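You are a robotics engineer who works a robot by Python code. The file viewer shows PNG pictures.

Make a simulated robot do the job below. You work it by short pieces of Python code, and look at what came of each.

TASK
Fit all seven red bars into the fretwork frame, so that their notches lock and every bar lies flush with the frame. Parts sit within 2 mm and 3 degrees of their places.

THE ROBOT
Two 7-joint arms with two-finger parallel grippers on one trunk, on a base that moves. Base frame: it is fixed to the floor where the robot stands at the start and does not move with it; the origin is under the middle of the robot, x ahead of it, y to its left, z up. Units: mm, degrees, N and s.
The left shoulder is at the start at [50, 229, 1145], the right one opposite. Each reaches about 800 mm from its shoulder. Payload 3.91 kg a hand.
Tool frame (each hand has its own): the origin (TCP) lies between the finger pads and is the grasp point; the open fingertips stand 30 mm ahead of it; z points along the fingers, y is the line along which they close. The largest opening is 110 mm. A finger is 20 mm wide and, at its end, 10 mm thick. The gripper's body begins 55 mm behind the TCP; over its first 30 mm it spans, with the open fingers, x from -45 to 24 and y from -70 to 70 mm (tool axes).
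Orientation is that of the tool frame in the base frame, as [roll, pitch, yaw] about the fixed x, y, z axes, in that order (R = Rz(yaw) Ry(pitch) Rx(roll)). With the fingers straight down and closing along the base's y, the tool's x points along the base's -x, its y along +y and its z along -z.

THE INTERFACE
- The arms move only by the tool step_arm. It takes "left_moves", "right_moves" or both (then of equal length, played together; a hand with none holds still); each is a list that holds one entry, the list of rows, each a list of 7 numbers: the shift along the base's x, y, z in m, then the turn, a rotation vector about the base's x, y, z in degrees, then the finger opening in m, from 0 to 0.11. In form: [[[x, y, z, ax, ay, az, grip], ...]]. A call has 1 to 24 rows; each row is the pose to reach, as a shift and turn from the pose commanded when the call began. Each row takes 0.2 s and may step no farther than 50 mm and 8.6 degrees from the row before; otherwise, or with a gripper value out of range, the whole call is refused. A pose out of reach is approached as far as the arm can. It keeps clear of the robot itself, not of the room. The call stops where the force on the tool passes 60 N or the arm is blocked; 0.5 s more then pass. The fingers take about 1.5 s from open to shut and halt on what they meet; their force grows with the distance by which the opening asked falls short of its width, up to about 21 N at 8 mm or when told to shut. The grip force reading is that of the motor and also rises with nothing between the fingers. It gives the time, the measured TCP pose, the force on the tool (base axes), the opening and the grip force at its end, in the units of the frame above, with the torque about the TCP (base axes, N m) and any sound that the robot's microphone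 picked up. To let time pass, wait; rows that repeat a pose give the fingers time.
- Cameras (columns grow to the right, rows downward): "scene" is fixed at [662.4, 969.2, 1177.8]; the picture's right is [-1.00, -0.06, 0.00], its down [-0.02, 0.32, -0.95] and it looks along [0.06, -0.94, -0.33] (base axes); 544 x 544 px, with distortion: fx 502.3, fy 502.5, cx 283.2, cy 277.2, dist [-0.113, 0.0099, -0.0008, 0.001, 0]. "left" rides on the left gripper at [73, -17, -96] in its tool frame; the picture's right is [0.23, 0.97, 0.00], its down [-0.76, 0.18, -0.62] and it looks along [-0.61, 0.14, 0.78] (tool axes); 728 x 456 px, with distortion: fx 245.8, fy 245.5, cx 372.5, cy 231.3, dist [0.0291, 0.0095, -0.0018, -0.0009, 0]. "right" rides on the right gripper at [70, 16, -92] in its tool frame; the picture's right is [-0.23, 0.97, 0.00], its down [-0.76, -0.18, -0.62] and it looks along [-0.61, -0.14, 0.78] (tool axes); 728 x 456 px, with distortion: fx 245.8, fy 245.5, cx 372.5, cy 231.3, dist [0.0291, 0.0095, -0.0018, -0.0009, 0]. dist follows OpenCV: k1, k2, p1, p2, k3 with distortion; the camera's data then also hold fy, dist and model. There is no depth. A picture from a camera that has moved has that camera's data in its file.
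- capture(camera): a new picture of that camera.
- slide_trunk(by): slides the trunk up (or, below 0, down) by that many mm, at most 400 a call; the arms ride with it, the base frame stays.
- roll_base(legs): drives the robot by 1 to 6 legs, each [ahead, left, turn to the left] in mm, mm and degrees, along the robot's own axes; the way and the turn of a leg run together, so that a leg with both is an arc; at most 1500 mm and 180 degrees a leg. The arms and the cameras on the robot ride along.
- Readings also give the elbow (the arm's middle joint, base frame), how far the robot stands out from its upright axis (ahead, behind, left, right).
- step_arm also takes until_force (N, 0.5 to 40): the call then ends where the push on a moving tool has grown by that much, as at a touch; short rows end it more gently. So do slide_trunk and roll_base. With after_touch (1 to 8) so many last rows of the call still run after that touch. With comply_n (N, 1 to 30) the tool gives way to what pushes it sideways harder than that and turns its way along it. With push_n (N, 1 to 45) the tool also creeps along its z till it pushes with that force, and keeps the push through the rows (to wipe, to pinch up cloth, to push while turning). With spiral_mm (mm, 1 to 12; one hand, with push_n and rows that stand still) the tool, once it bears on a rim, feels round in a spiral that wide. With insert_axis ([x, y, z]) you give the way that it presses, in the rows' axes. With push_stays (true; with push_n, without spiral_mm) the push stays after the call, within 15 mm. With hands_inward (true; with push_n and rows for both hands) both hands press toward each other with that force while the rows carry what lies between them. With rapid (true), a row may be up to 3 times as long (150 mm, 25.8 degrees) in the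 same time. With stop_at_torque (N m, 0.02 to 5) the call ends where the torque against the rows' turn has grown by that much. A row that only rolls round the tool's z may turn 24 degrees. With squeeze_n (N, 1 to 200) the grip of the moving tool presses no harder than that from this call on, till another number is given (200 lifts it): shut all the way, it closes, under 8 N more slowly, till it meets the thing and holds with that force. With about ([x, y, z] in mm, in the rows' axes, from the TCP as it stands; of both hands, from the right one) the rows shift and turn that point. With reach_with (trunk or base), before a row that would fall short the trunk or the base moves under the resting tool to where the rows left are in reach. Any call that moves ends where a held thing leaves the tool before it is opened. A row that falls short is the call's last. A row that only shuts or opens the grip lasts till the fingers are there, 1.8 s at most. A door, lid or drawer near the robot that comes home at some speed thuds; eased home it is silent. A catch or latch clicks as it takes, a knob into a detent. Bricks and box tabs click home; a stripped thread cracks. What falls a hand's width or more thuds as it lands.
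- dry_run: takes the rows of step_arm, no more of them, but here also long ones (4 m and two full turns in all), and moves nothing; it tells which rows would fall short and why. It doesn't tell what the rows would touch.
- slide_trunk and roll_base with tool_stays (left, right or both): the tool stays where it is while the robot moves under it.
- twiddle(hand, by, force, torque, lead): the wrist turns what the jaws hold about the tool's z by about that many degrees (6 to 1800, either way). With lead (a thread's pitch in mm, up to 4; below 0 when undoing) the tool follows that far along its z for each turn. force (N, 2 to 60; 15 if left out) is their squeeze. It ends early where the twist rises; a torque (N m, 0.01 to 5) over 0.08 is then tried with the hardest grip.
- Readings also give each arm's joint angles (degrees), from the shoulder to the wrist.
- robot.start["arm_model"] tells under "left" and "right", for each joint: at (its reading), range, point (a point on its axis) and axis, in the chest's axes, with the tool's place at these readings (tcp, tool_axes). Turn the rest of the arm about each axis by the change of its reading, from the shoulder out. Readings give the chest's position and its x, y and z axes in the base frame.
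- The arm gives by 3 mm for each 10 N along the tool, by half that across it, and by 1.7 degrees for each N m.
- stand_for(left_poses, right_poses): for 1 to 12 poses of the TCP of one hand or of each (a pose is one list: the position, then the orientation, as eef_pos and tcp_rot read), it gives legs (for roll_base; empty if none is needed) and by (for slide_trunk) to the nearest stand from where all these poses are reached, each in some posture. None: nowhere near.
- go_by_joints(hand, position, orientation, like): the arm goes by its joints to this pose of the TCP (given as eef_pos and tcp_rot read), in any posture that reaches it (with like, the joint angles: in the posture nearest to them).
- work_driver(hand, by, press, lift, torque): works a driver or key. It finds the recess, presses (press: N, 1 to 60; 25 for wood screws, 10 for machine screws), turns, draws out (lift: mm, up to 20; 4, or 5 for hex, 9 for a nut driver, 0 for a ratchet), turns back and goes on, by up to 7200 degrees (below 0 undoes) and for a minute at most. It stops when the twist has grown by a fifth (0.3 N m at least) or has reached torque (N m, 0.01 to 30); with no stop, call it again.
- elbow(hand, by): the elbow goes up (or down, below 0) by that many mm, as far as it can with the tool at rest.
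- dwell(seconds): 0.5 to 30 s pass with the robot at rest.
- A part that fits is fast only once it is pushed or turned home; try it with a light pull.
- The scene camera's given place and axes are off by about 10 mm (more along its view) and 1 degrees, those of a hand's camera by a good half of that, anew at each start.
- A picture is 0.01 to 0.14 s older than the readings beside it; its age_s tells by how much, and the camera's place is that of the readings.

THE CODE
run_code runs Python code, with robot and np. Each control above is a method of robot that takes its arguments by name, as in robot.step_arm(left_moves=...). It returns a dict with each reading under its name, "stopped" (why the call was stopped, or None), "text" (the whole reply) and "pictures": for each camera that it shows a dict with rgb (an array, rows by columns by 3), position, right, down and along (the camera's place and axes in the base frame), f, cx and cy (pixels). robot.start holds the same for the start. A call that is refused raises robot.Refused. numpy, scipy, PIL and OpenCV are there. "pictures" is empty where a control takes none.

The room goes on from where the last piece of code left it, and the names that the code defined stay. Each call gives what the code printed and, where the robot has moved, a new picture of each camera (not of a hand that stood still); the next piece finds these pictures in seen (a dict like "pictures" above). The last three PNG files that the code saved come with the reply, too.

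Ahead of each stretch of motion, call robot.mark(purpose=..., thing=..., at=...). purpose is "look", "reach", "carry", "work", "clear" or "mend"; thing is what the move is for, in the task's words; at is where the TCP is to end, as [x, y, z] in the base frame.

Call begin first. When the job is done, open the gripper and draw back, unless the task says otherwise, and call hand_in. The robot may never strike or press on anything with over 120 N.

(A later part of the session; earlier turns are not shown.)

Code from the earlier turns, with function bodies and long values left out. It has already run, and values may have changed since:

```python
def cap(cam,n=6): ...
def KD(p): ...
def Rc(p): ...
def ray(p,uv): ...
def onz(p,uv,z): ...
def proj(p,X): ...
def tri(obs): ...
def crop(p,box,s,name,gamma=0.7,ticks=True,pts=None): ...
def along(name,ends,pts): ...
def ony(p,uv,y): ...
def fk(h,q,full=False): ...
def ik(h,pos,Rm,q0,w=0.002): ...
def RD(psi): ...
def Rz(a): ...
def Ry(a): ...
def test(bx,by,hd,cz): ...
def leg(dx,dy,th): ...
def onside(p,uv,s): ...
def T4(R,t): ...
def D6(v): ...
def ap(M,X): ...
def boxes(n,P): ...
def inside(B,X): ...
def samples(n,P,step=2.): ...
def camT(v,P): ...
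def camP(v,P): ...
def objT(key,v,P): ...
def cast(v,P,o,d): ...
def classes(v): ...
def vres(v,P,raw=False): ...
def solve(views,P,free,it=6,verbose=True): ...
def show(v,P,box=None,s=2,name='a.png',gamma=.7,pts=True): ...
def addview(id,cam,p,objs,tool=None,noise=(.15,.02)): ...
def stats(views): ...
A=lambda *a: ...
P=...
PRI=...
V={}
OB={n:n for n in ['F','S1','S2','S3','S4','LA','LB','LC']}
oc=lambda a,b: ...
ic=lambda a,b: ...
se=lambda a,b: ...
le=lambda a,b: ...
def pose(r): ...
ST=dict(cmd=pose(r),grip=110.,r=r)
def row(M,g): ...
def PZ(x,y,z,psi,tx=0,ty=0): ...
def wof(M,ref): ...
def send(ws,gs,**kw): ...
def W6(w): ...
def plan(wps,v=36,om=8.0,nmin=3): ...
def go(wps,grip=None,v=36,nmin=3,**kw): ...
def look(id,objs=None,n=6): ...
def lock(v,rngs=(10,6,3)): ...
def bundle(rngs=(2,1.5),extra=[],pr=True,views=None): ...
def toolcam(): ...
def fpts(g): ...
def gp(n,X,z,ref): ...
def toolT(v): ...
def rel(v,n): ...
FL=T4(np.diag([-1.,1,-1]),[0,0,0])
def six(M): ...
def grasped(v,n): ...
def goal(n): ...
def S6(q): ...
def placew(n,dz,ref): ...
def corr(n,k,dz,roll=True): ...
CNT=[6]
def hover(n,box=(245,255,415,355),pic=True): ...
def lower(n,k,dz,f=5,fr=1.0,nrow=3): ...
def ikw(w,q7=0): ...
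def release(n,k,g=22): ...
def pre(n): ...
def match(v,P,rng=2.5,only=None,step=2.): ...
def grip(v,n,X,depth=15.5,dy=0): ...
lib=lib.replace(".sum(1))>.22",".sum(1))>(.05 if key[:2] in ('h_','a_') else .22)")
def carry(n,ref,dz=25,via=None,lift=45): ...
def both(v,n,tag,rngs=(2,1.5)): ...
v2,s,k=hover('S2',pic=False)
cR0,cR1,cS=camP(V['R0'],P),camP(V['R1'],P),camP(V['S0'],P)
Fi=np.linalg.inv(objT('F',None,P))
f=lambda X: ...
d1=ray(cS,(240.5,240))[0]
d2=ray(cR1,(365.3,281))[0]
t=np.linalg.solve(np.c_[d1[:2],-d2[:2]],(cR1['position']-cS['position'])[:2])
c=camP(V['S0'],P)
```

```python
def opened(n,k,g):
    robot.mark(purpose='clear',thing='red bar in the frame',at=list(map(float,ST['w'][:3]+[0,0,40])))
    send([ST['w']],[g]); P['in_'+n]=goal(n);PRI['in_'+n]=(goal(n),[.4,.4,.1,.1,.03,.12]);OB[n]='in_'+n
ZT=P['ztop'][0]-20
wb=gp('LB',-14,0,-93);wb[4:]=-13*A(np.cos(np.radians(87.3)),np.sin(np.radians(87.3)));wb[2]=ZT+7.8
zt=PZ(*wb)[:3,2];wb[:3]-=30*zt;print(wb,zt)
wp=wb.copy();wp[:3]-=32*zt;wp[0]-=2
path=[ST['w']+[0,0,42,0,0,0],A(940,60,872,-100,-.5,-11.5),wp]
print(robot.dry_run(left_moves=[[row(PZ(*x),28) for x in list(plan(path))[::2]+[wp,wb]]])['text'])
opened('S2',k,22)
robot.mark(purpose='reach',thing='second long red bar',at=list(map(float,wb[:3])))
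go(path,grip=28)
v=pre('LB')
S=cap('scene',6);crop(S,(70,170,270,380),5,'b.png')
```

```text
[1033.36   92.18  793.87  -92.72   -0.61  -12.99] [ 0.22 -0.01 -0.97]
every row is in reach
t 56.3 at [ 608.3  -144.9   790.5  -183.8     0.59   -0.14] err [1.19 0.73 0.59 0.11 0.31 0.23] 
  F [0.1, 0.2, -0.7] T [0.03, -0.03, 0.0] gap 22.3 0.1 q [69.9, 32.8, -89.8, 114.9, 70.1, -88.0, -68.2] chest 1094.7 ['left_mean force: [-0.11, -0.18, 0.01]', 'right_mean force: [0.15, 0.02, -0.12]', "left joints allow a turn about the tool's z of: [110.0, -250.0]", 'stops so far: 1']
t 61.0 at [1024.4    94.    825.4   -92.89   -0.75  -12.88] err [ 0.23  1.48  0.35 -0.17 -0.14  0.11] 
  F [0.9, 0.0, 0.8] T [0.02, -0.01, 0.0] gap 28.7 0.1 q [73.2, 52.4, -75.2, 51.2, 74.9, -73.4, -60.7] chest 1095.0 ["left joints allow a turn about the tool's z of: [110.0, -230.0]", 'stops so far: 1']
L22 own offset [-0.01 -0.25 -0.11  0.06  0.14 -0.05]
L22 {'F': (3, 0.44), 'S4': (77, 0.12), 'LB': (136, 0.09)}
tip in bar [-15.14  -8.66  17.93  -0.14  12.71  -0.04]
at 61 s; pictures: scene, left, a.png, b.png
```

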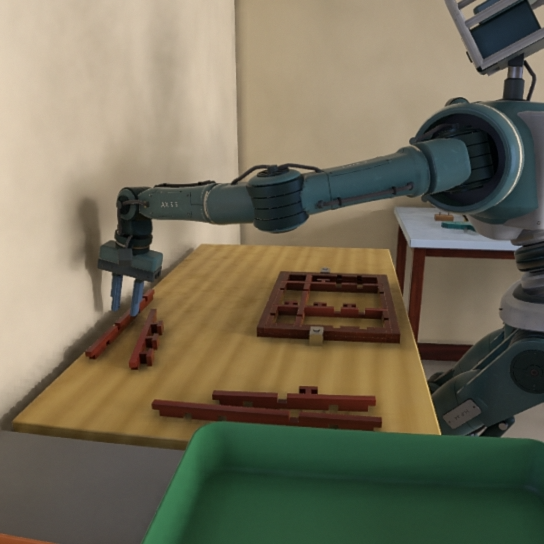

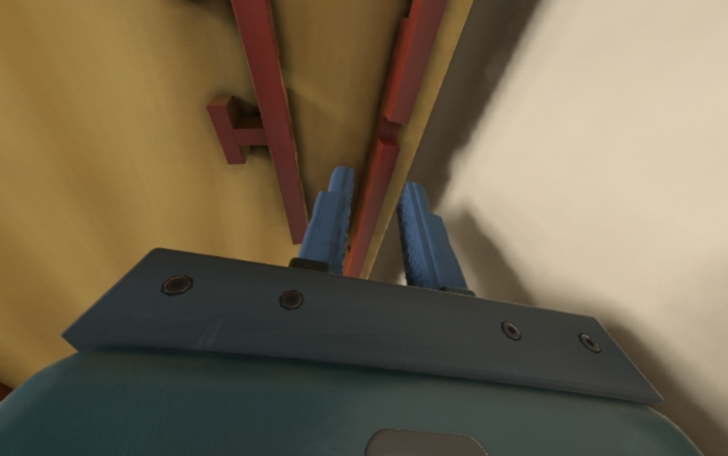

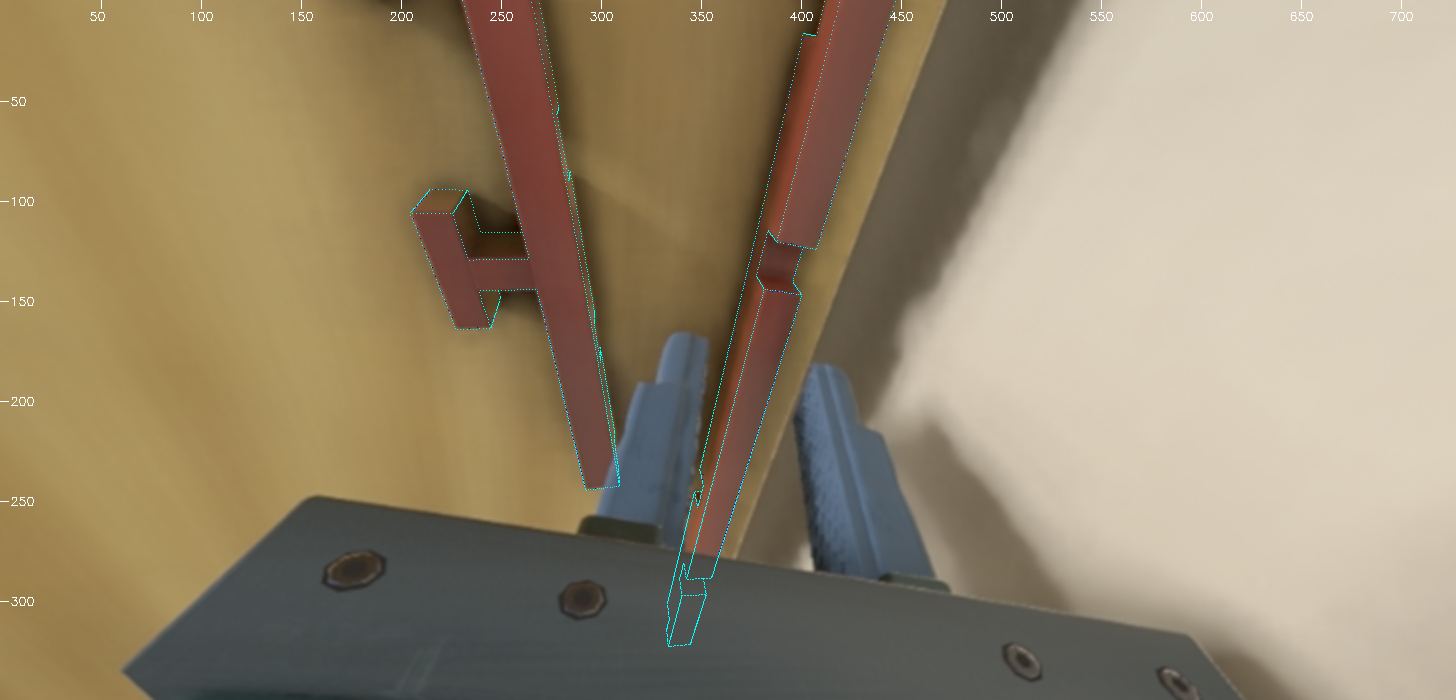

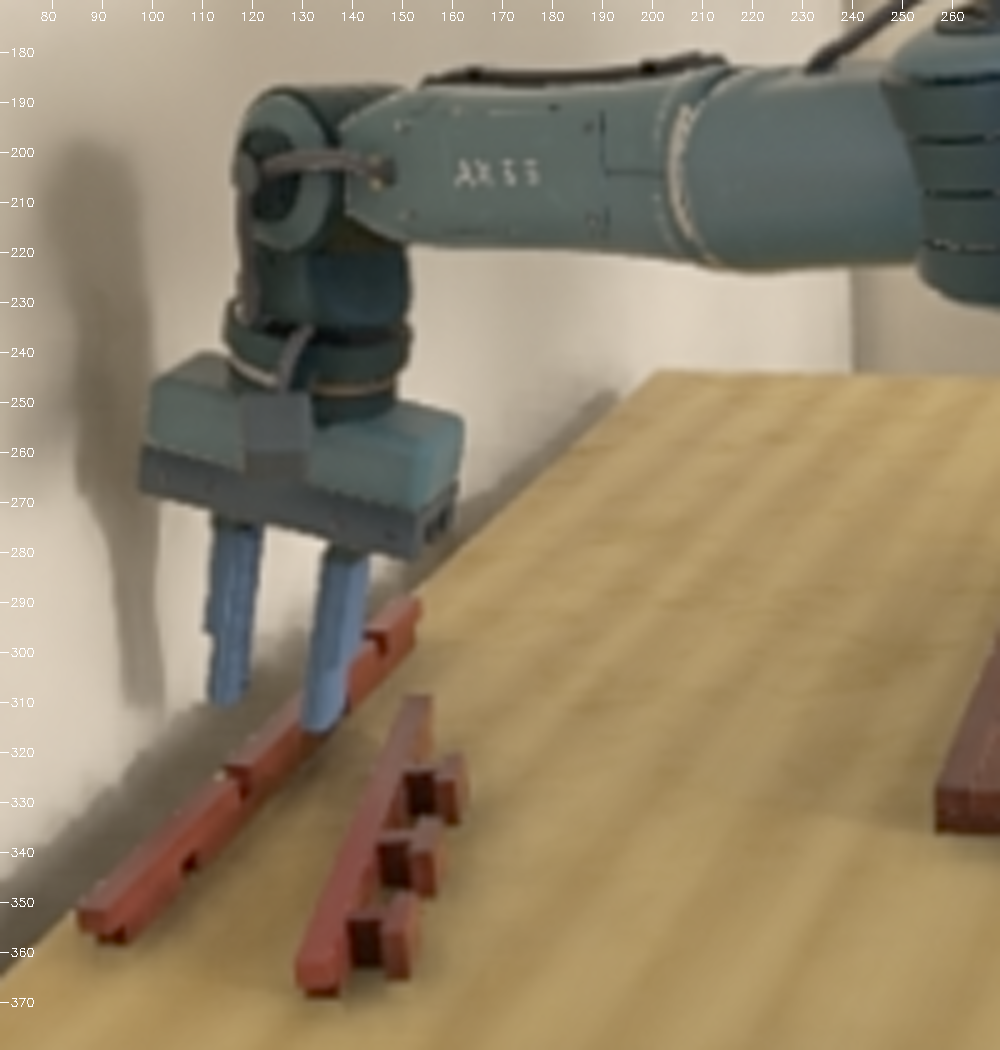

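```python
t=rel(v,'LB'); w=ST['w']+[*(Rz(P['LB'][2])@(A(-14,-1,-12.0)-t[:3])),-t[3],0,0]
r=go([w],v=14,until_force=6)
if not r['stopped']:
    send([ST['w']],[0]); CNT[0]+=1; v=look('L%d'%CNT[0]);PRI['n_'+v['id']]=(0,[1,1,1,.1,.1,.1])
    P['h_LB']=A(14,.2,-16.5,0,0,0);PRI['h_LB']=(P['h_LB'].copy(),[3,.5,2,.3,.2,.3]);OB['LB']=v['objs']['LB']='h_LB'
    for g in (6,3,2,1.5): match(v,P,g); sd=solve([v],P,['n_'+v['id'],'h_LB'],it=10)
    stats([v]);print(P['h_LB'],sd['h_LB'],six(objT('h_LB',v,P)),P['LB']);show(v,P,(0,0,728,350),2,name='a.png')
```

```text
t 62.7 at [1032.5    90.4   797.    -92.4    -0.54  -12.89] err [ 0.74 -0.61  1.88  0.19  0.07  0.1 ] 
  F [-0.5, 0.4, -0.2] T [0.01, 0.0, 0.0] gap 28.7 0.0 q [71.0, 48.7, -74.8, 44.6, 74.8, -70.0, -63.0] chest 1095.0 ["left joints allow a turn about the tool's z of: [110.0, -240.0]", 'stops so far: 1']
t 63.5 at [1032.4    90.1   797.1   -92.5    -0.56  -12.89] err [ 0.64 -0.91  1.98  0.09  0.05  0.1 ] 
  F [-0.6, -0.1, 0.6] T [0.01, 0.02, 0.03] gap 11.2 21.0 q [71.0, 48.7, -74.8, 44.6, 74.8, -70.1, -63.0] chest 1095.0 ['left_mean force: [-0.11, -0.19, 0.46]', 'right_mean force: [0.09, -0.27, 0.03]', "left joints allow a turn about the tool's z of: [110.0, -240.0]", 'stops so far: 1']
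L23 {'S4': (79, 0.07), 'LB': (52, 0.07)}
[ 12.59  -0.01 -18.15   0.01  -0.    -0.12] [0.28 0.18 0.78 0.26 0.2  0.06] [1035.85   78.3   778.95   12.96   -0.04  -92.59] [1039.43   77.88  -92.72]
at 64 s; pictures: scene, left, a.png
```

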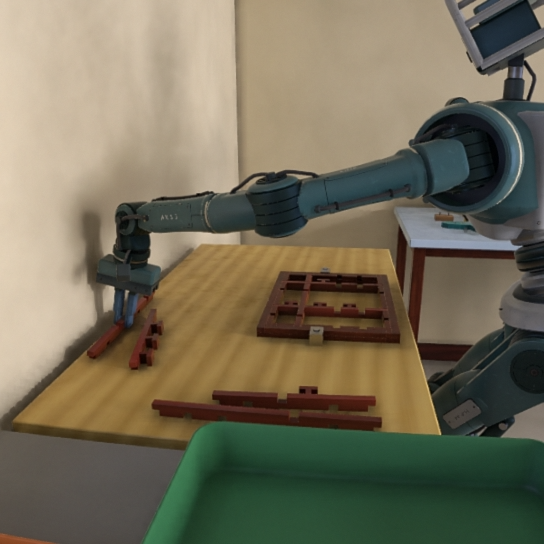

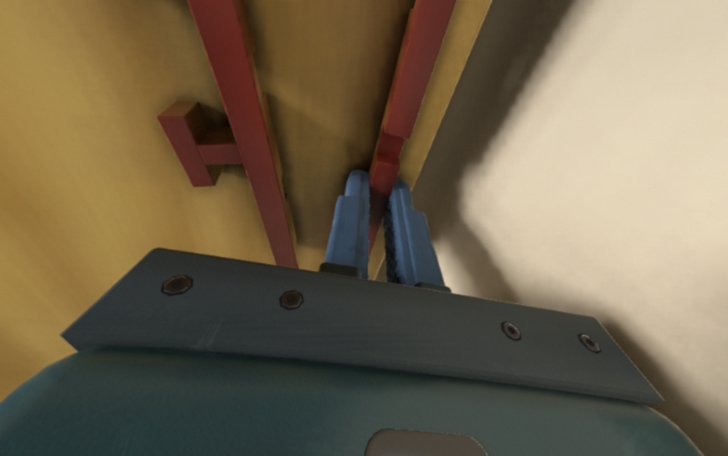

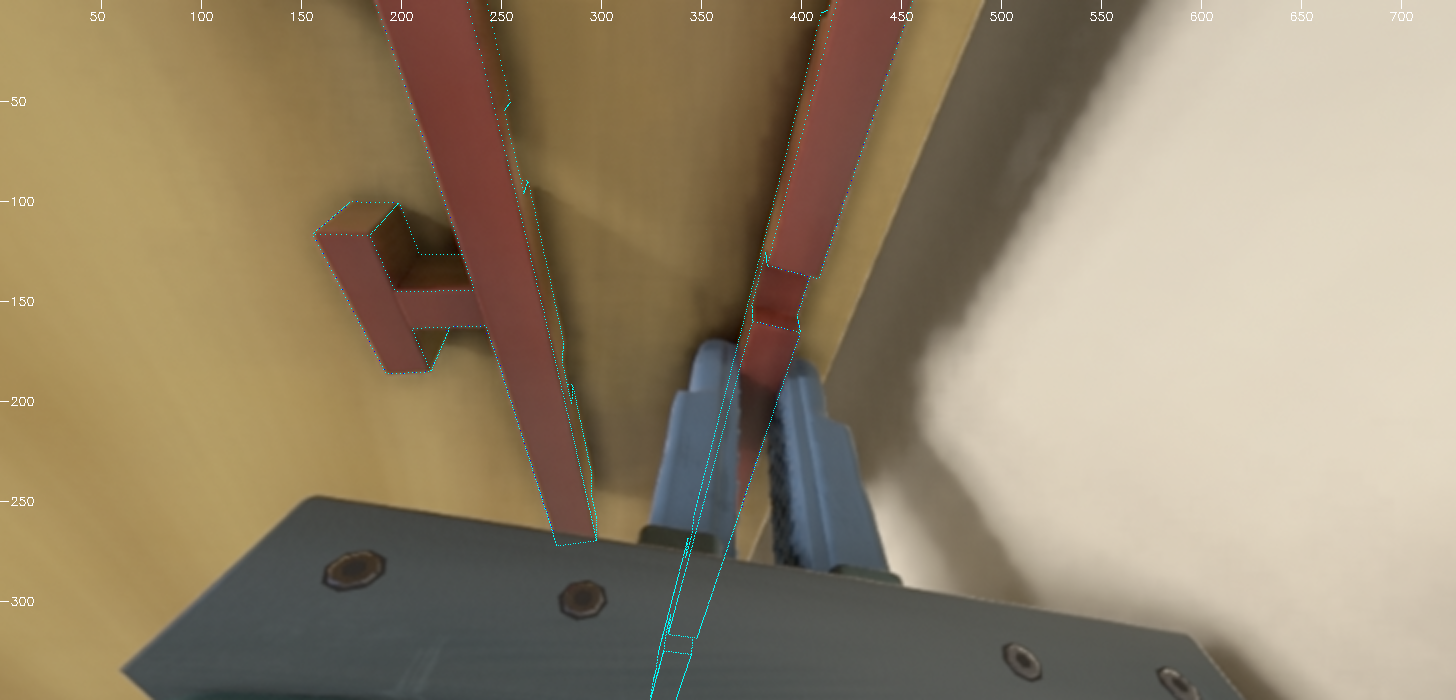

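```python
PRI['h_LB']=(A(12.7,0,-18.7,0,0.03,-.12),[.5,.2,.45,.12,.12,.15]);P['h_LB'][:]=PRI['h_LB'][0]
w=placew('LB',26,-274)-[1.8,.6,0,0,0,0];w0=ST['w'].copy();print(w)
path=[w0+[-12,0,48,0,0,0],A(900,55,862,-108,0,-3),A(735,-5,862,-184,0,0),A(580,-54,846,-264,0,0),w+[0,0,13,0,0,0],w]
ws=plan(path);print(len(ws),robot.dry_run(left_moves=[[row(PZ(*x),0) for x in list(ws)[::2]+[w,w-[0,0,27,0,0,0]]]])['text'])
ends=np.array([ap(Fi@PZ(*x)@FL@S6(P['h_LB']),A([160,0,-20],[-160,0,-20])) for x in ws]);print(ends[:,:,0].max(1).round(),ends[:,:,0].min(1).round(),ends[:,:,2].min(1).round())
if ends[:,:,0].max()<425:
    robot.mark(purpose='carry',thing='second long red bar',at=list(map(float,placew('LB',0,-274)[:3])))
    go(path)
    v2,s,k=hover('LB',box=(245,235,415,355))
```

```text
[ 553.76  -59.12  821.53 -273.57    0.03   -0.  ]
31 left hand would fall short: row 15, 16, 17, 18 (row 15: joint 6, 7 at its end (1 is at the shoulder); short by 6.0 mm and 34.0 degrees; another posture of the arm reaches the last pose; with reach_with the robot looks for a place from which the rows are in reach)
[410. 402. 381. 355. 329. 311. 302. 297. 295. 294. 293. 292. 290. 285. 277. 267. 253. 237. 220. 201. 180. 157. 132. 105.  76.  45.  12. -22. -66.
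 -68. -68.] [404. 396. 381. 336. 282. 235. 199. 163. 128.  95.  63.  34.   8. -15. -35. -52. -67. -78. -87. -92. -95. -95. -93. -90. -85. -80. -75. -70. -68.
 -68. -68.] [-4. 25. 34. 39. 42. 44. 43. 43. 44. 44. 44. 45. 45. 46. 46. 46. 46. 46. 46. 45. 44. 43. 42. 40. 38. 36. 33. 30. 21. 11.  6.]
t 67.3 at [ 747.5   -0.9  863.2 -178.6   -0.     0.1] err [ 1.88  0.46  1.2   0.   -0.    0.11] 
  F [-0.6, 0.8, -0.5] T [-0.05, -0.01, 0.02] gap 11.1 21.1 q [73.3, 65.2, -78.5, 116.1, 82.3, -89.7, -95.3] chest 1094.9 ["left joints allow a turn about the tool's z of: [70.0, -270.0]", 'stops so far: 1']
t 70.7 at [ 553.5   -59.    823.2  -273.6     0.01    0.1 ] err [-0.26  0.12  1.67 -0.03 -0.02  0.1 ] 
  F [0.8, 0.7, 0.3] T [-0.03, 0.0, -0.01] gap 11.1 21.2 q [71.3, 44.5, -91.6, 138.2, 70.4, -90.1, -146.6] chest 1094.2 ["left joints allow a turn about the tool's z of: [30.0, -330.0]", 'stops so far: 1']
in_S1 [ 0.23  0.17 -0.07 -0.08] [0.15 0.28]
in_S2 [0. 0. 0. 0.] [0.4 0.4]
in_LA [-0.11 -0.05 -0.06 -0.08] [0.11 0.28]
L24 {'F': (215, 0.07), 'S1': (107, 0.17), 'LA': (105, 0.18), 'LB': (64, 0.16)}
sL24 {'LB': (69, 0.5)}
bar - goal [-0.33 -0.44 25.61  0.41 -0.16 -0.02] sd [0.08 0.1  0.24 0.09 0.1  0.05] 
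hand only  [-0.25 -0.53 25.83  0.32 -0.11 -0.04] 
in hand [ 13.14   0.39 -19.2    0.19  -0.06  -0.14] cam sd [0.08 0.09 0.03 0.02 0.02 0.02]
n [ 0.49 -0.8   0.56 -0.04 -0.14  0.04]
at 71 s; pictures: scene, left, a.png, b.png
```

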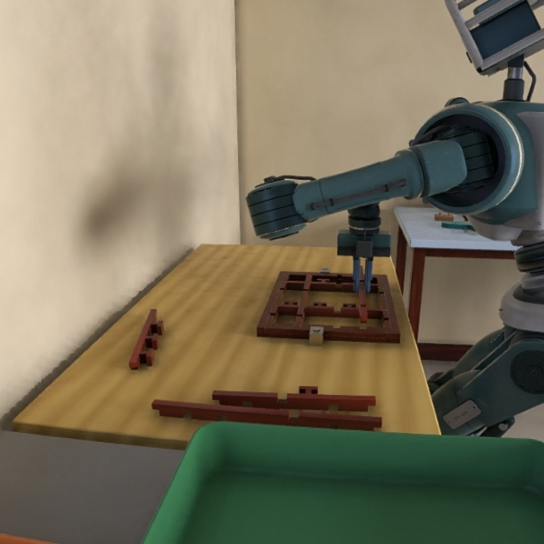

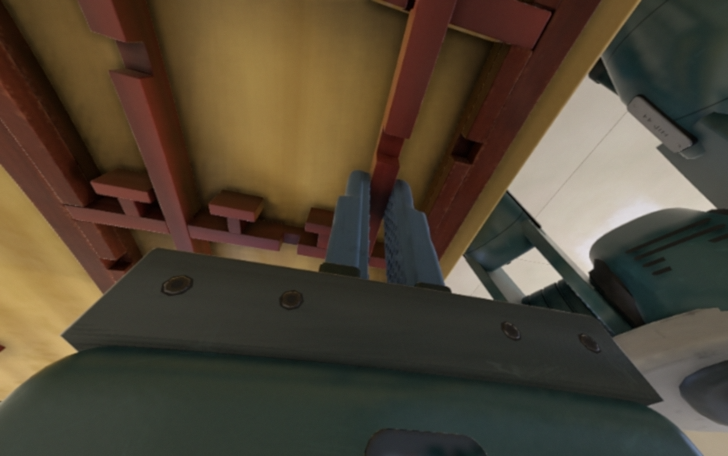

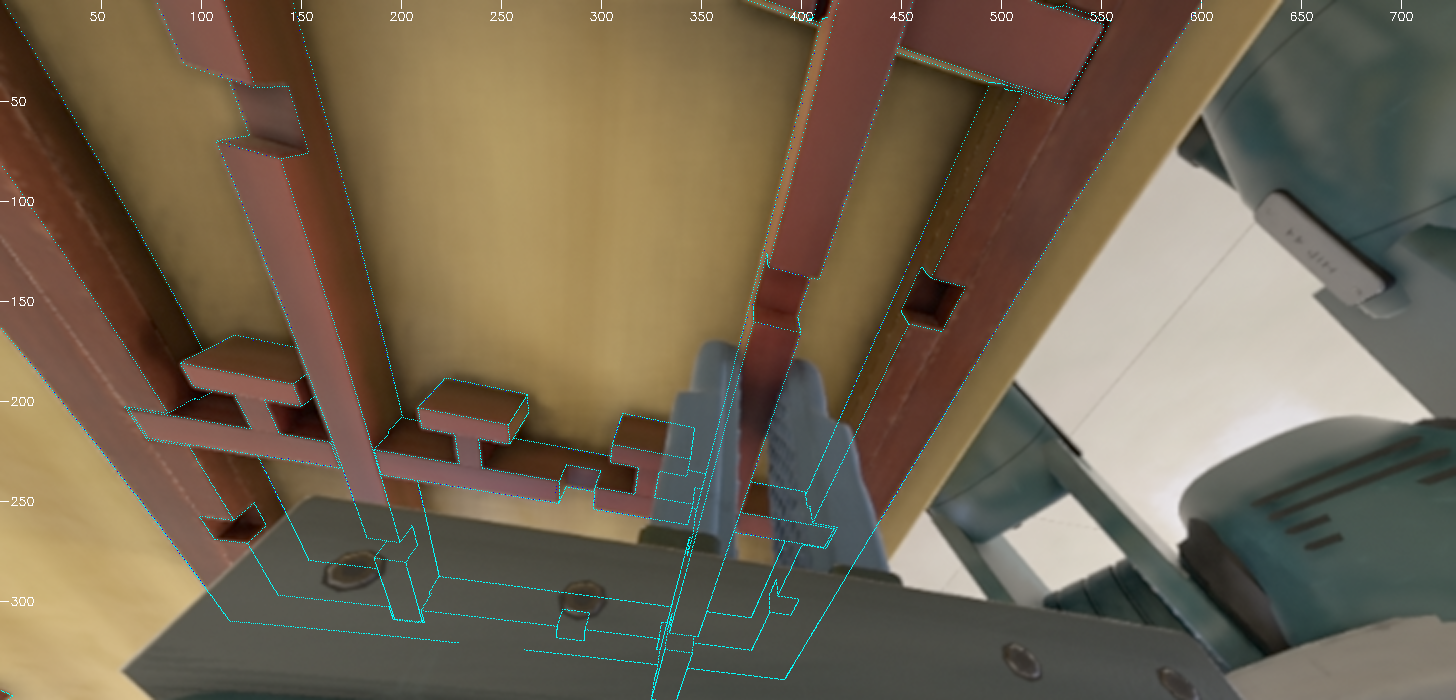

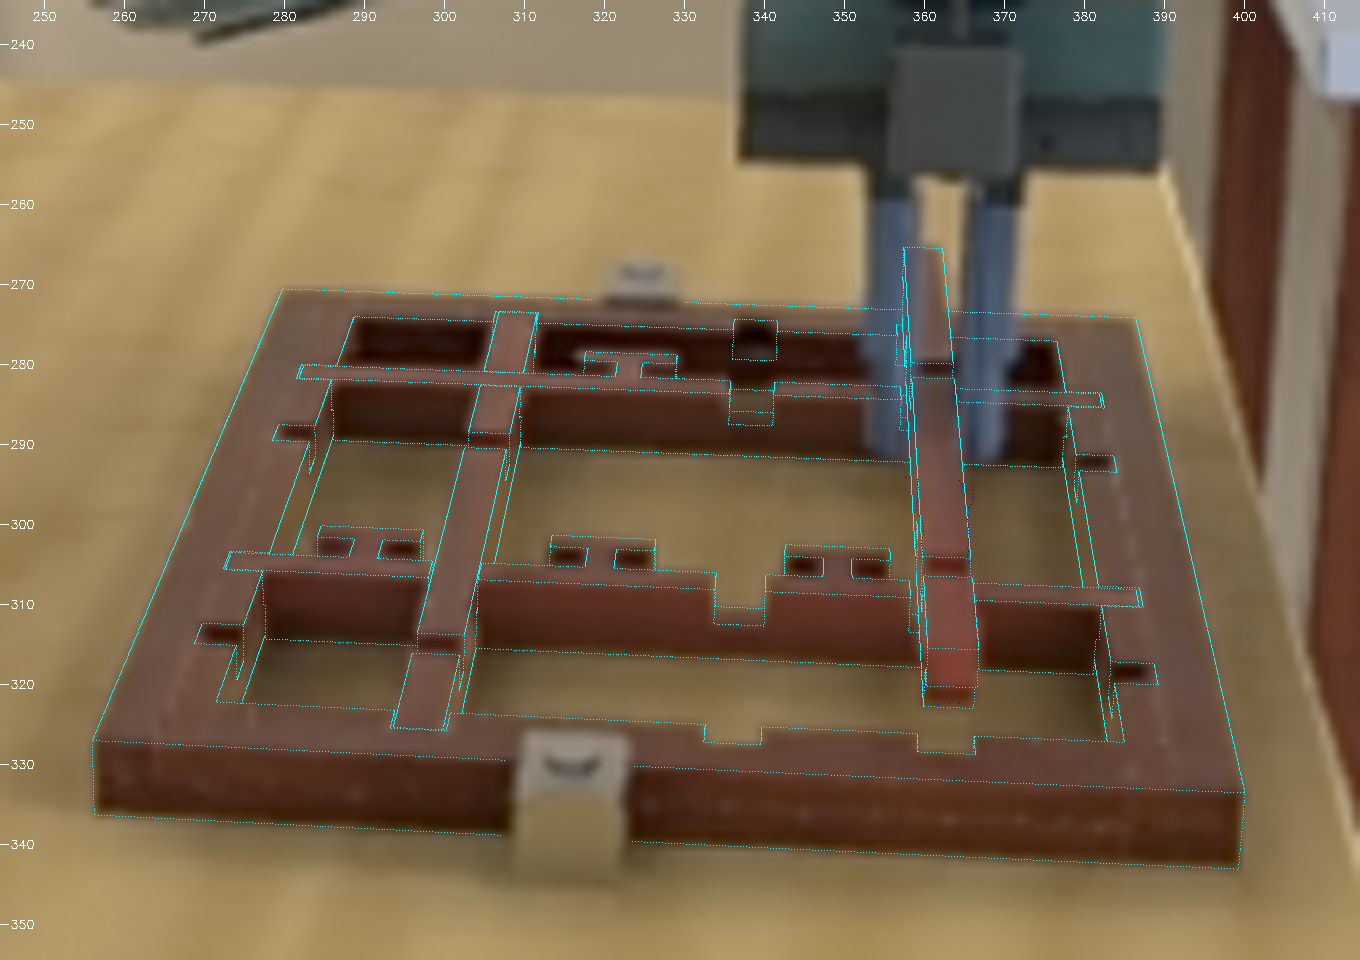

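```python
def go(wps,grip=None,v=36,nmin=3,**kw):
    ws=plan(wps,v,nmin=nmin); g=ST['grip'] if grip is None else grip
    for part in np.array_split(ws,max(int(np.ceil(len(ws)/24)),1+int(abs(ws[-1][3]-ST['w'][3])>175))):
        r=send(part,[g]*len(part),**kw)
        if r['stopped']: break
    return r
P[k][4]=-.05
lower('LB',k,12.5,fr=.7)
v2,s,k=hover('LB',pic=False)
```

```text
t 71.9 at [ 556.9   -58.    808.6  -273.5     0.11    0.09] err [2.89 0.81 0.17 0.05 0.11 0.09] 
  F [0.2, 0.2, -1.9] T [0.04, 0.0, -0.02] gap 11.1 20.6 q [69.9, 44.5, -93.0, 137.2, 67.9, -88.9, -147.2] chest 1094.2 ["left joints allow a turn about the tool's z of: [30.0, -330.0]", 'stops so far: 1']
in_S1 [ 0.21  0.13 -0.12 -0.05] [0.16 0.28]
in_S2 [0. 0. 0. 0.] [0.4 0.4]
in_LA [-0.06 -0.12 -0.11 -0.04] [0.13 0.28]
L25 {'F': (179, 0.07), 'S1': (78, 0.25), 'LA': (87, 0.17), 'LB': (71, 0.34)}
sL25 {'LB': (64, 0.38)}
bar - goal [ 0.   -0.08 11.85  0.6  -0.25  0.1 ] sd [0.08 0.1  0.24 0.09 0.1  0.05] 
hand only  [ 0.18 -0.22 12.28  0.43 -0.15  0.05] 
in hand [ 13.23   0.54 -19.43   0.26  -0.1   -0.11] cam sd [0.09 0.08 0.03 0.02 0.03 0.02]
n [ 0.63 -0.11  0.13 -0.06 -0.06  0.08]
at 72 s; pictures: scene, left
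```

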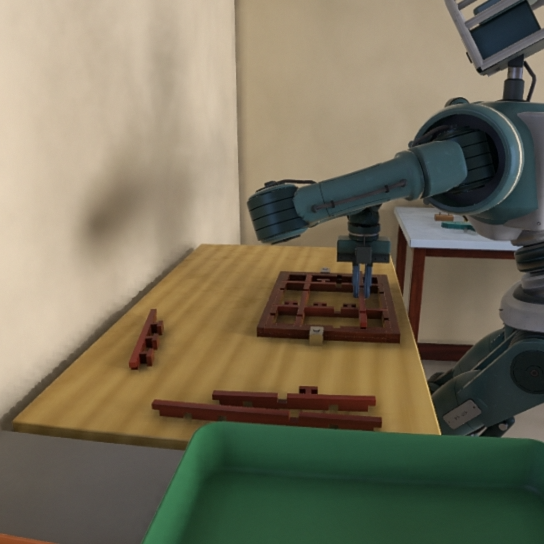

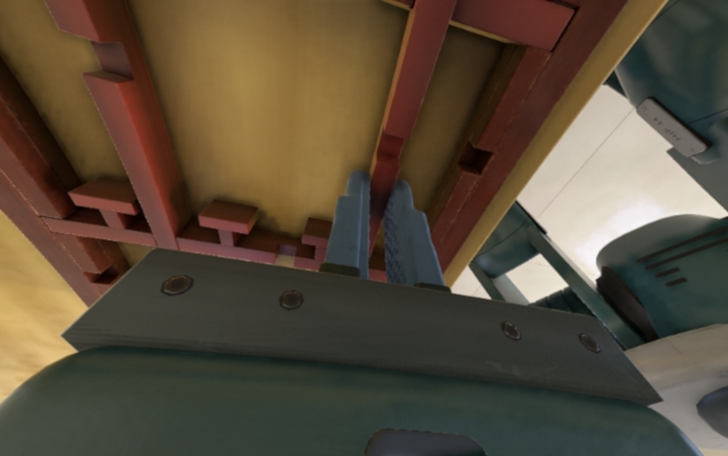

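```python
P[k][:]=(P[k]+PRI[k][0])/2;P[k][4]=-.05;P[k][1]-=.15;P[k][2]=12.6
lower('LB',k,-1.2,f=6,fr=.5,nrow=7)
v2,s,k=hover('LB',box=(245,235,415,355))
```

```text
t 73.8 at [ 555.1   -57.7   797.5  -273.6     0.01    0.1 ] err [ 1.13  0.95  2.86 -0.01  0.04  0.1 ] 
  F [0.5, 0.4, 2.6] T [0.09, -0.01, -0.01] gap 11.1 21.1 q [68.4, 44.4, -94.4, 136.3, 65.3, -87.8, -147.6] chest 1094.3 ["left joints allow a turn about the tool's z of: [30.0, -330.0]", 'stops so far: 1']
in_S1 [ 0.02  0.16 -0.09 -0.05] [0.16 0.28]
in_S2 [0. 0. 0. 0.] [0.4 0.4]
in_LA [ 0.01 -0.08 -0.11  0.04] [0.13 0.28]
L26 {'F': (172, 0.07), 'S1': (53, 0.16), 'LA': (81, 0.16), 'LB': (59, 0.43)}
sL26 {'LB': (27, 0.49)}
bar - goal [-0.77 -0.03 -0.56  0.5  -0.13  0.16] sd [0.08 0.11 0.25 0.09 0.1  0.05] 
hand only  [-0.54 -0.14 -0.27  0.35 -0.05  0.08] 
in hand [ 13.07   0.7  -19.09   0.25  -0.08  -0.05] cam sd [0.1  0.07 0.02 0.02 0.03 0.02]
n [ 0.44 -0.56 -0.72 -0.02 -0.13  0.  ]
at 74 s; pictures: scene, left, a.png, b.png
```

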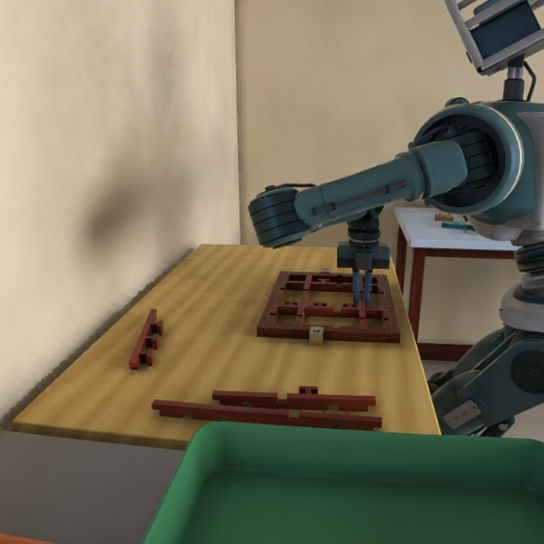

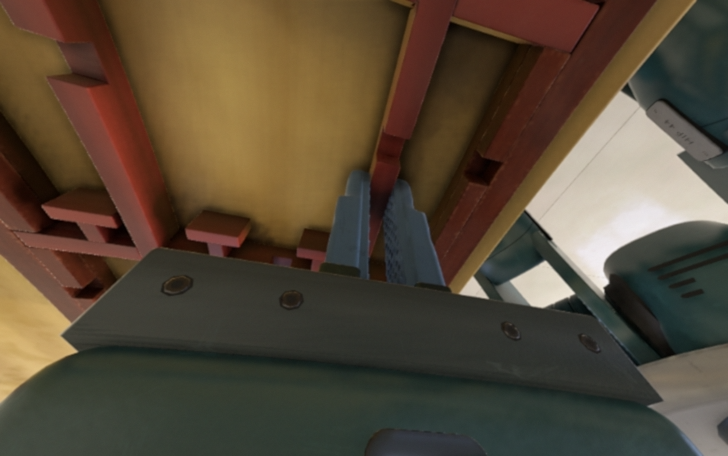

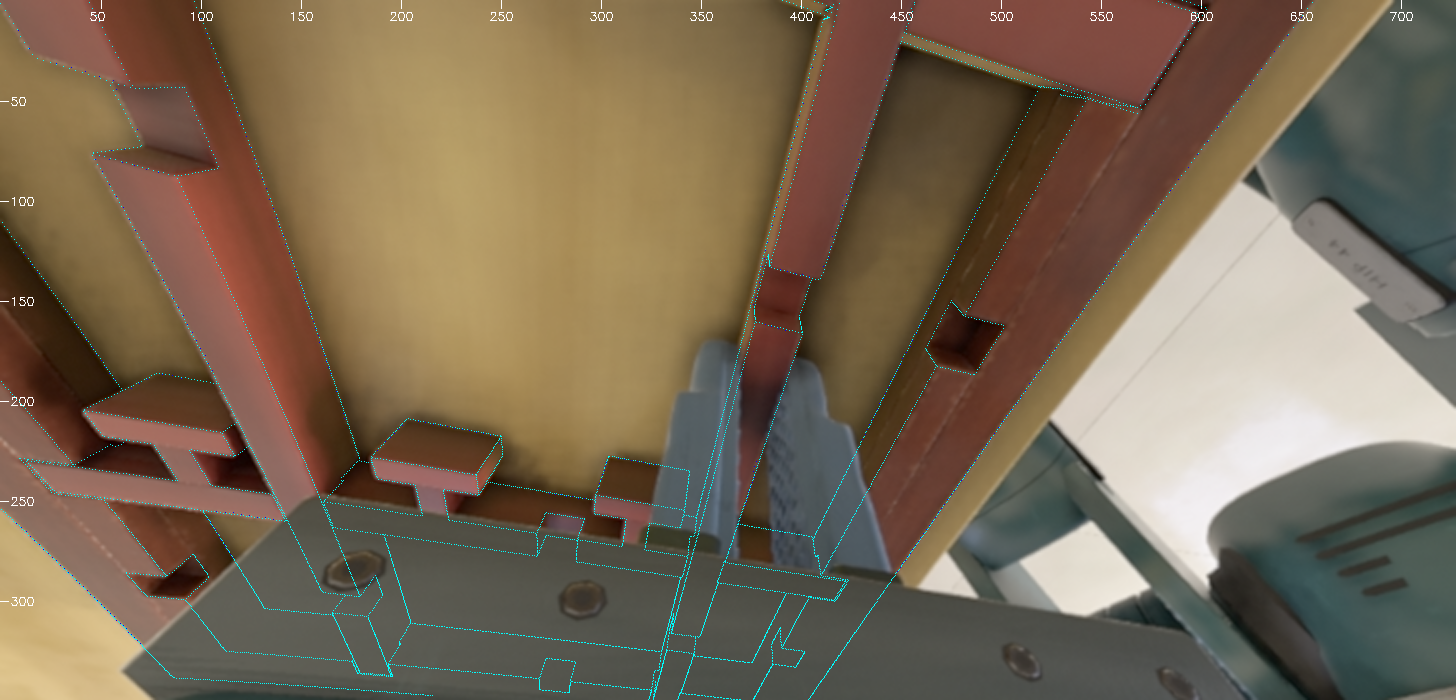

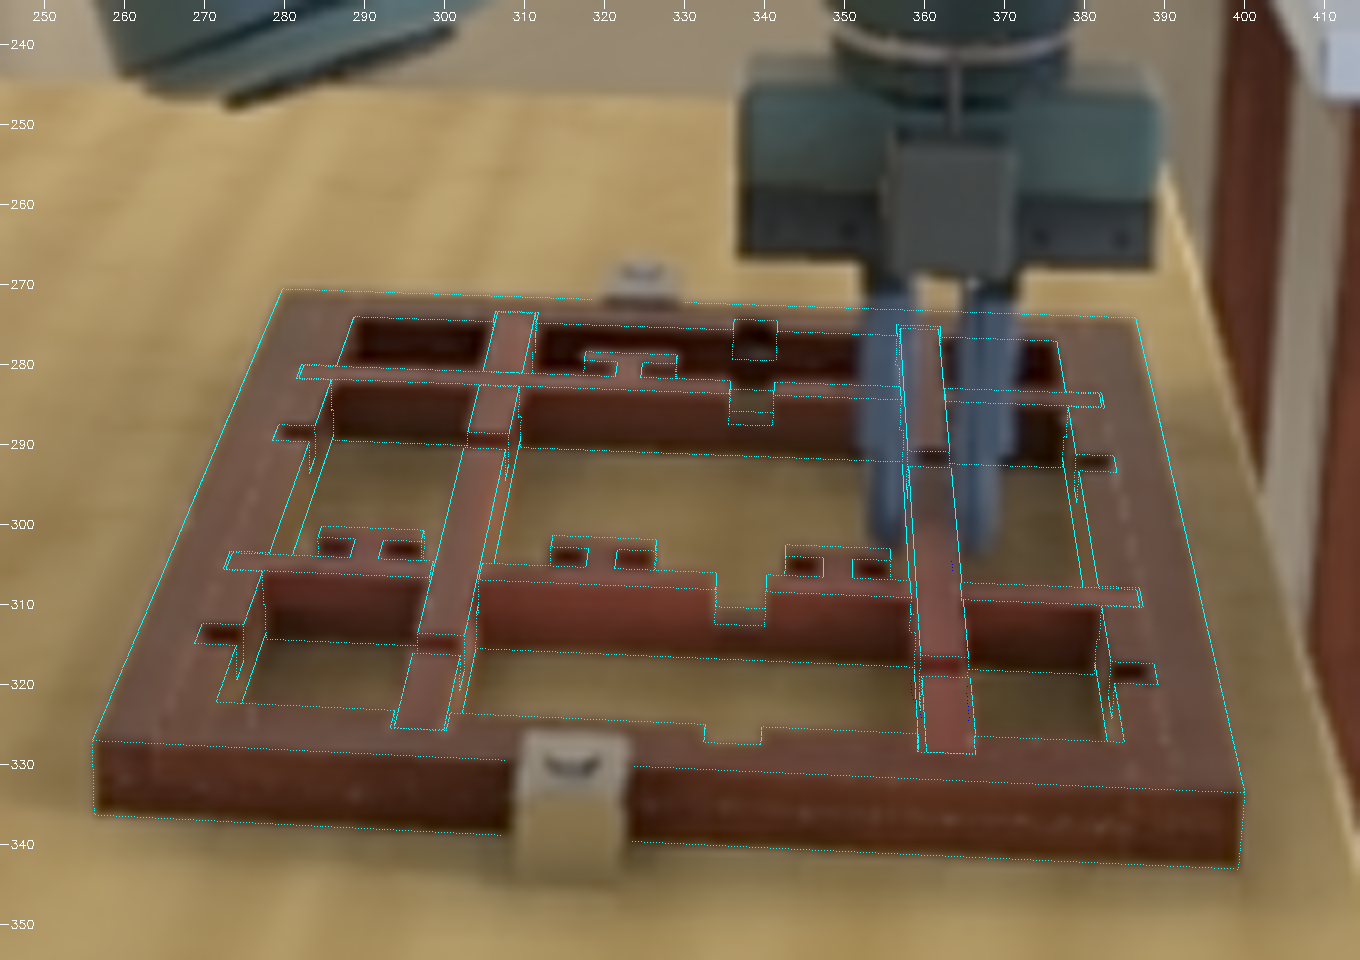

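```python
cL=camP(V['L0'],P)
for z in (800,830,860): print(z,'tray rim',onz(cS,[(230,421),(500,437)],z)[:,:2].ravel(),onz(cL,[(580,148),(530,200),(458,285)],z)[:,:2].ravel())
lib=lib.replace("(.05 if key[:2] in ('h_','a_') else .22)",".22");exec(lib)
P[k][0]=goal('LB')[0]-.25
release('LB',k,24)
w=gp('S3',-7.5,826,-181)
robot.mark(purpose='reach',thing='third short red bar',at=[float(w[0]),float(w[1]),792])
go([ST['w']+[0,0,40,0,0,0],w+[0,0,16,0,0,0],w])
v=pre('S3')
```

```text
800 tray rim [762.9  454.49 435.9  476.  ] [413.36 486.94 499.18 475.79 718.99 463.14]
830 tray rim [754.87 497.5  454.67 517.24] [407.89 459.66 485.96 449.52 685.9  438.01]
860 tray rim [746.84 540.51 473.45 558.49] [402.43 432.38 472.74 423.25 652.82 412.88]
t 74.5 at [ 555.    -57.6   797.4  -273.6     0.01    0.1 ] err [ 0.77  0.99  2.28 -0.01  0.04  0.1 ] 
  F [-0.5, -0.5, 0.7] T [-0.03, 0.01, -0.01] gap 24.2 0.2 q [68.4, 44.4, -94.4, 136.3, 65.3, -87.8, -147.6] chest 1094.2 ["left joints allow a turn about the tool's z of: [30.0, -330.0]", 'stops so far: 1']
t 76.2 at [ 571.1   -16.2   837.2  -264.     -0.02    0.2 ] err [-124.72 -368.22   11.2   -83.09   -0.02    0.2 ] 
  F [-0.6, -0.2, 0.3] T [-0.01, -0.04, -0.01] gap 24.2 0.1 q [71.8, 56.1, -88.9, 144.0, 72.8, -89.8, -143.1] chest 1094.2 ['left hand out of reach, approached as far as the arm can: row 6 (row 6: joint 4 at its end (1 is at the shoulder); short by 11.0 mm and 2.0 degrees)', "left joints allow a turn about the tool's z of: [30.0, -320.0]", 'stops so far: 1']
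L27 own offset [ 0.95 -1.32 -0.07  0.16  0.   -0.12]
L27 {'F': (301, 0.12), 'S1': (108, 0.19), 'LA': (91, 0.28), 'LB': (77, 0.32), 'LC': (6, 0.13)}
tip in bar [110.44 370.62  31.22 -82.98  -0.06  -0.13]
at 76 s; pictures: scene, left, a.png
```

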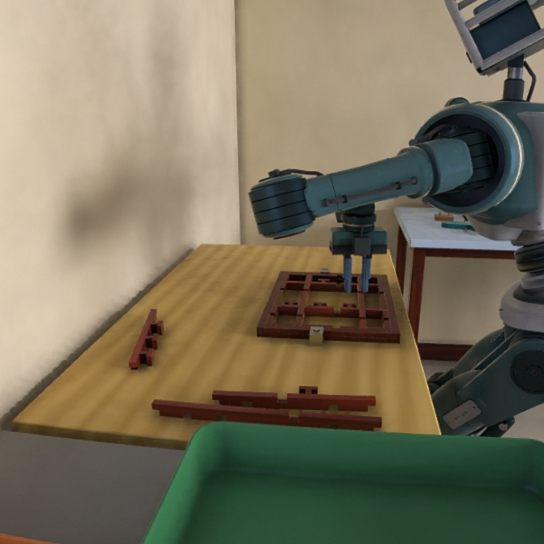

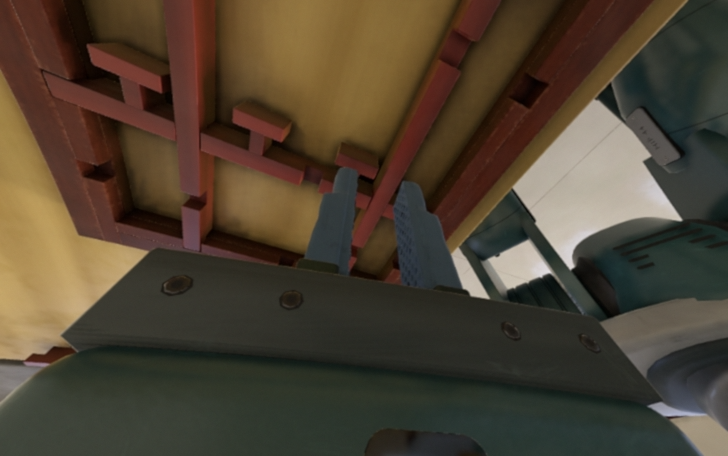

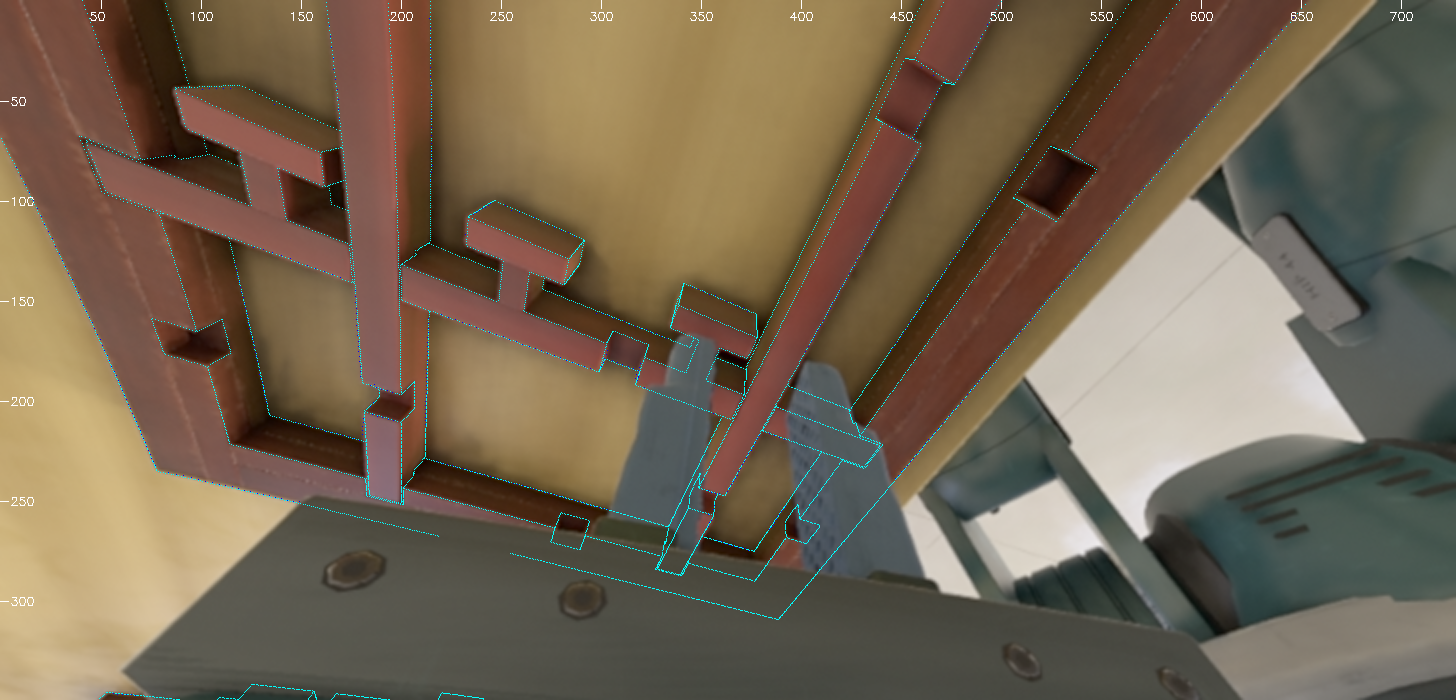

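```python
print(ST['r']['stopped'],ST['w'])
ST['w']=ST['m'].copy();ST['cmd']=PZ(*ST['w'])
path=[A(655,60,842,-240,0,0),A(693,230,842,-205,0,0),w+[0,0,12,0,0,0],w]
d=robot.dry_run(left_moves=[[row(PZ(*x),24) for x in plan(path)]])['text'];print(d)
if 'every' in d:
    go(path); v=pre('S3')
```

```text
None [ 695.82  352.02  826.   -180.91    0.      0.  ]
every row is in reach
t 79.5 at [ 694.7   352.6   829.4  -181.1     0.3     0.19] err [-1.12  0.58  3.4  -0.19  0.3   0.19] 
  F [0.2, -0.8, -0.6] T [0.01, -0.02, -0.03] gap 24.2 0.1 q [70.7, 124.6, -96.9, 117.5, 89.2, -65.0, -155.5] chest 1095.4 ["left joints allow a turn about the tool's z of: [10.0, -320.0]", 'stops so far: 1']
L28 own offset [ 1.6  -1.11 -1.59  0.03  0.03 -0.04]
L28 {'F': (133, 0.13), 'S1': (59, 0.07), 'S3': (87, 0.12), 'LA': (7, 0.48), 'LB': (65, 0.13), 'LC': (88, 0.07)}
tip in bar [-7.45 -0.63 20.08 -0.16 -0.27 -0.15]
at 79 s; pictures: scene, left, a.png
```

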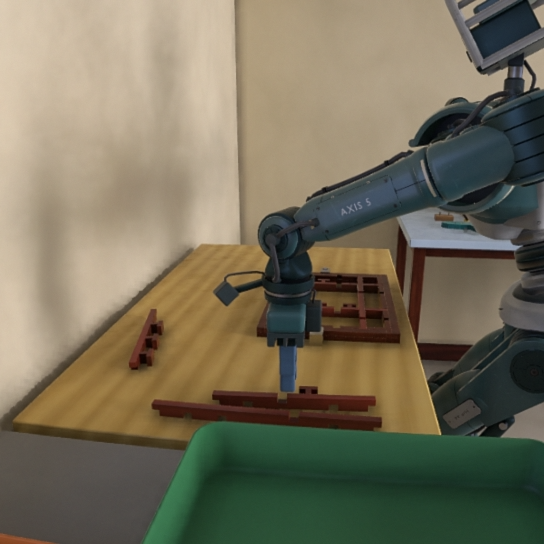

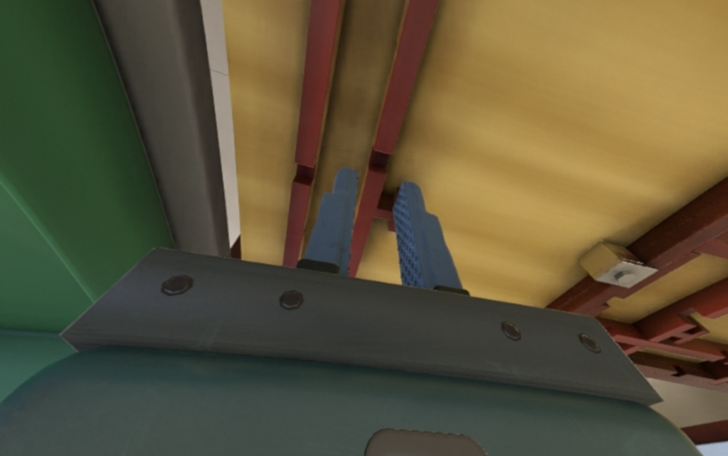

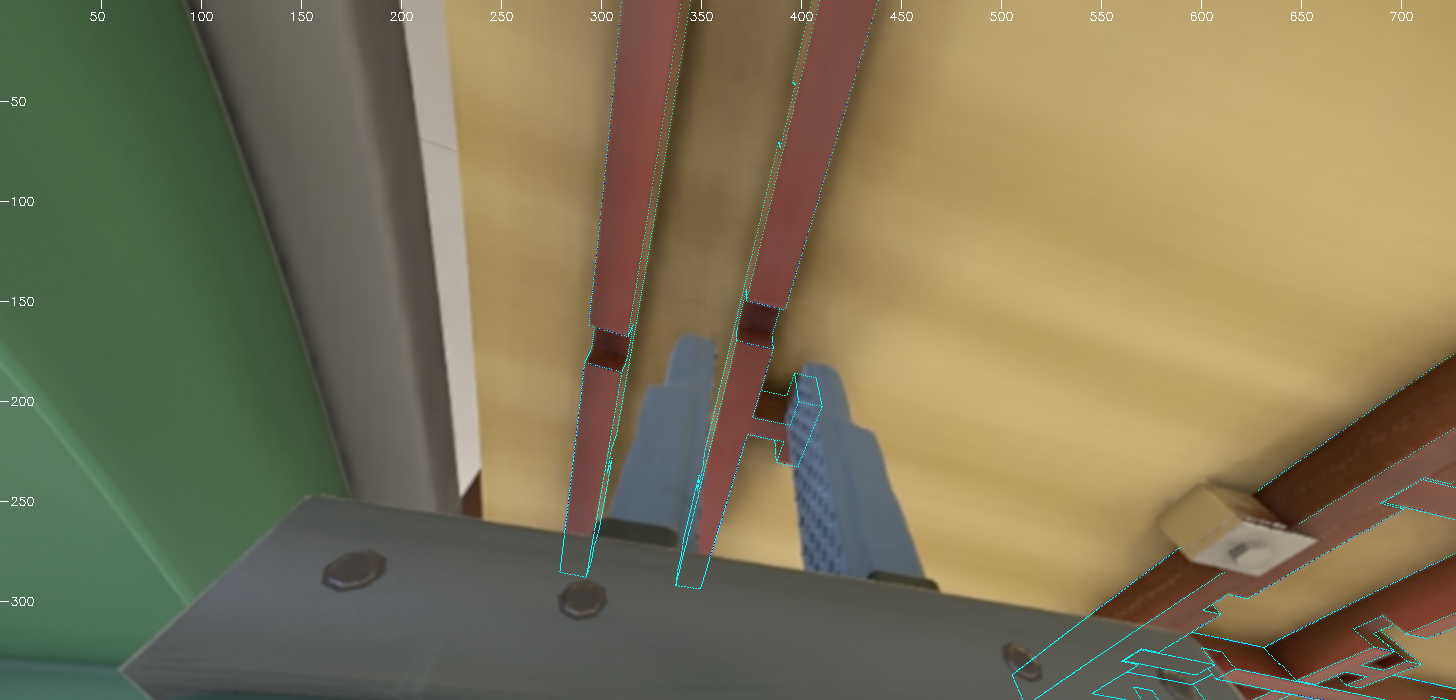

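```python
match(v,P,1.5);PRI['S3']=(P['S3'].copy(),[.3,.3,.1]);PRI['LC']=(P['LC'].copy(),[.3,.3,.1]);solve([v],P,['n_'+v['id'],'S3','LC']);print(rel(v,'S3'))
v=grip(v,'S3',-7.5,depth=16)
```

```text
[-7.52 -0.66 20.23 -0.18 -0.31 -0.16]
t 81.3 at [ 695.1  350.5  791.  -180.7    0.3    0.2] err [-0.69 -0.86  1.23  0.03  0.3   0.2 ] 
  F [-0.1, 0.1, -0.4] T [-0.03, -0.01, 0.01] gap 24.2 0.1 q [71.4, 121.1, -103.9, 115.2, 85.8, -59.3, -153.4] chest 1095.8 ["left joints allow a turn about the tool's z of: [10.0, -330.0]", 'stops so far: 1']
t 82.1 at [ 695.1  350.5  791.  -180.6    0.3    0.2] err [-0.69 -0.86  1.23  0.13  0.3   0.2 ] 
  F [-0.1, 0.4, 0.5] T [0.0, -0.04, 0.0] gap 11.6 21.6 q [71.4, 121.1, -103.9, 115.2, 85.8, -59.3, -153.4] chest 1095.8 ['left_mean force: [-0.18, -0.12, 0.03]', 'right_mean force: [0.25, 0.15, -0.05]', "left joints allow a turn about the tool's z of: [10.0, -330.0]", 'stops so far: 1']
L29 {'F': (48, 0.14), 'S1': (25, 0.08), 'S3': (41, 0.13), 'LB': (13, 0.07), 'LC': (66, 0.08)}
moved [ 0.08 -0.58  0.02] in hand [  7.84   0.32 -13.62   0.39   0.25  -0.23] n [ 0.98  0.42 -0.27  0.13 -0.03 -0.05]
at 82 s; pictures: scene, left, a.png
```

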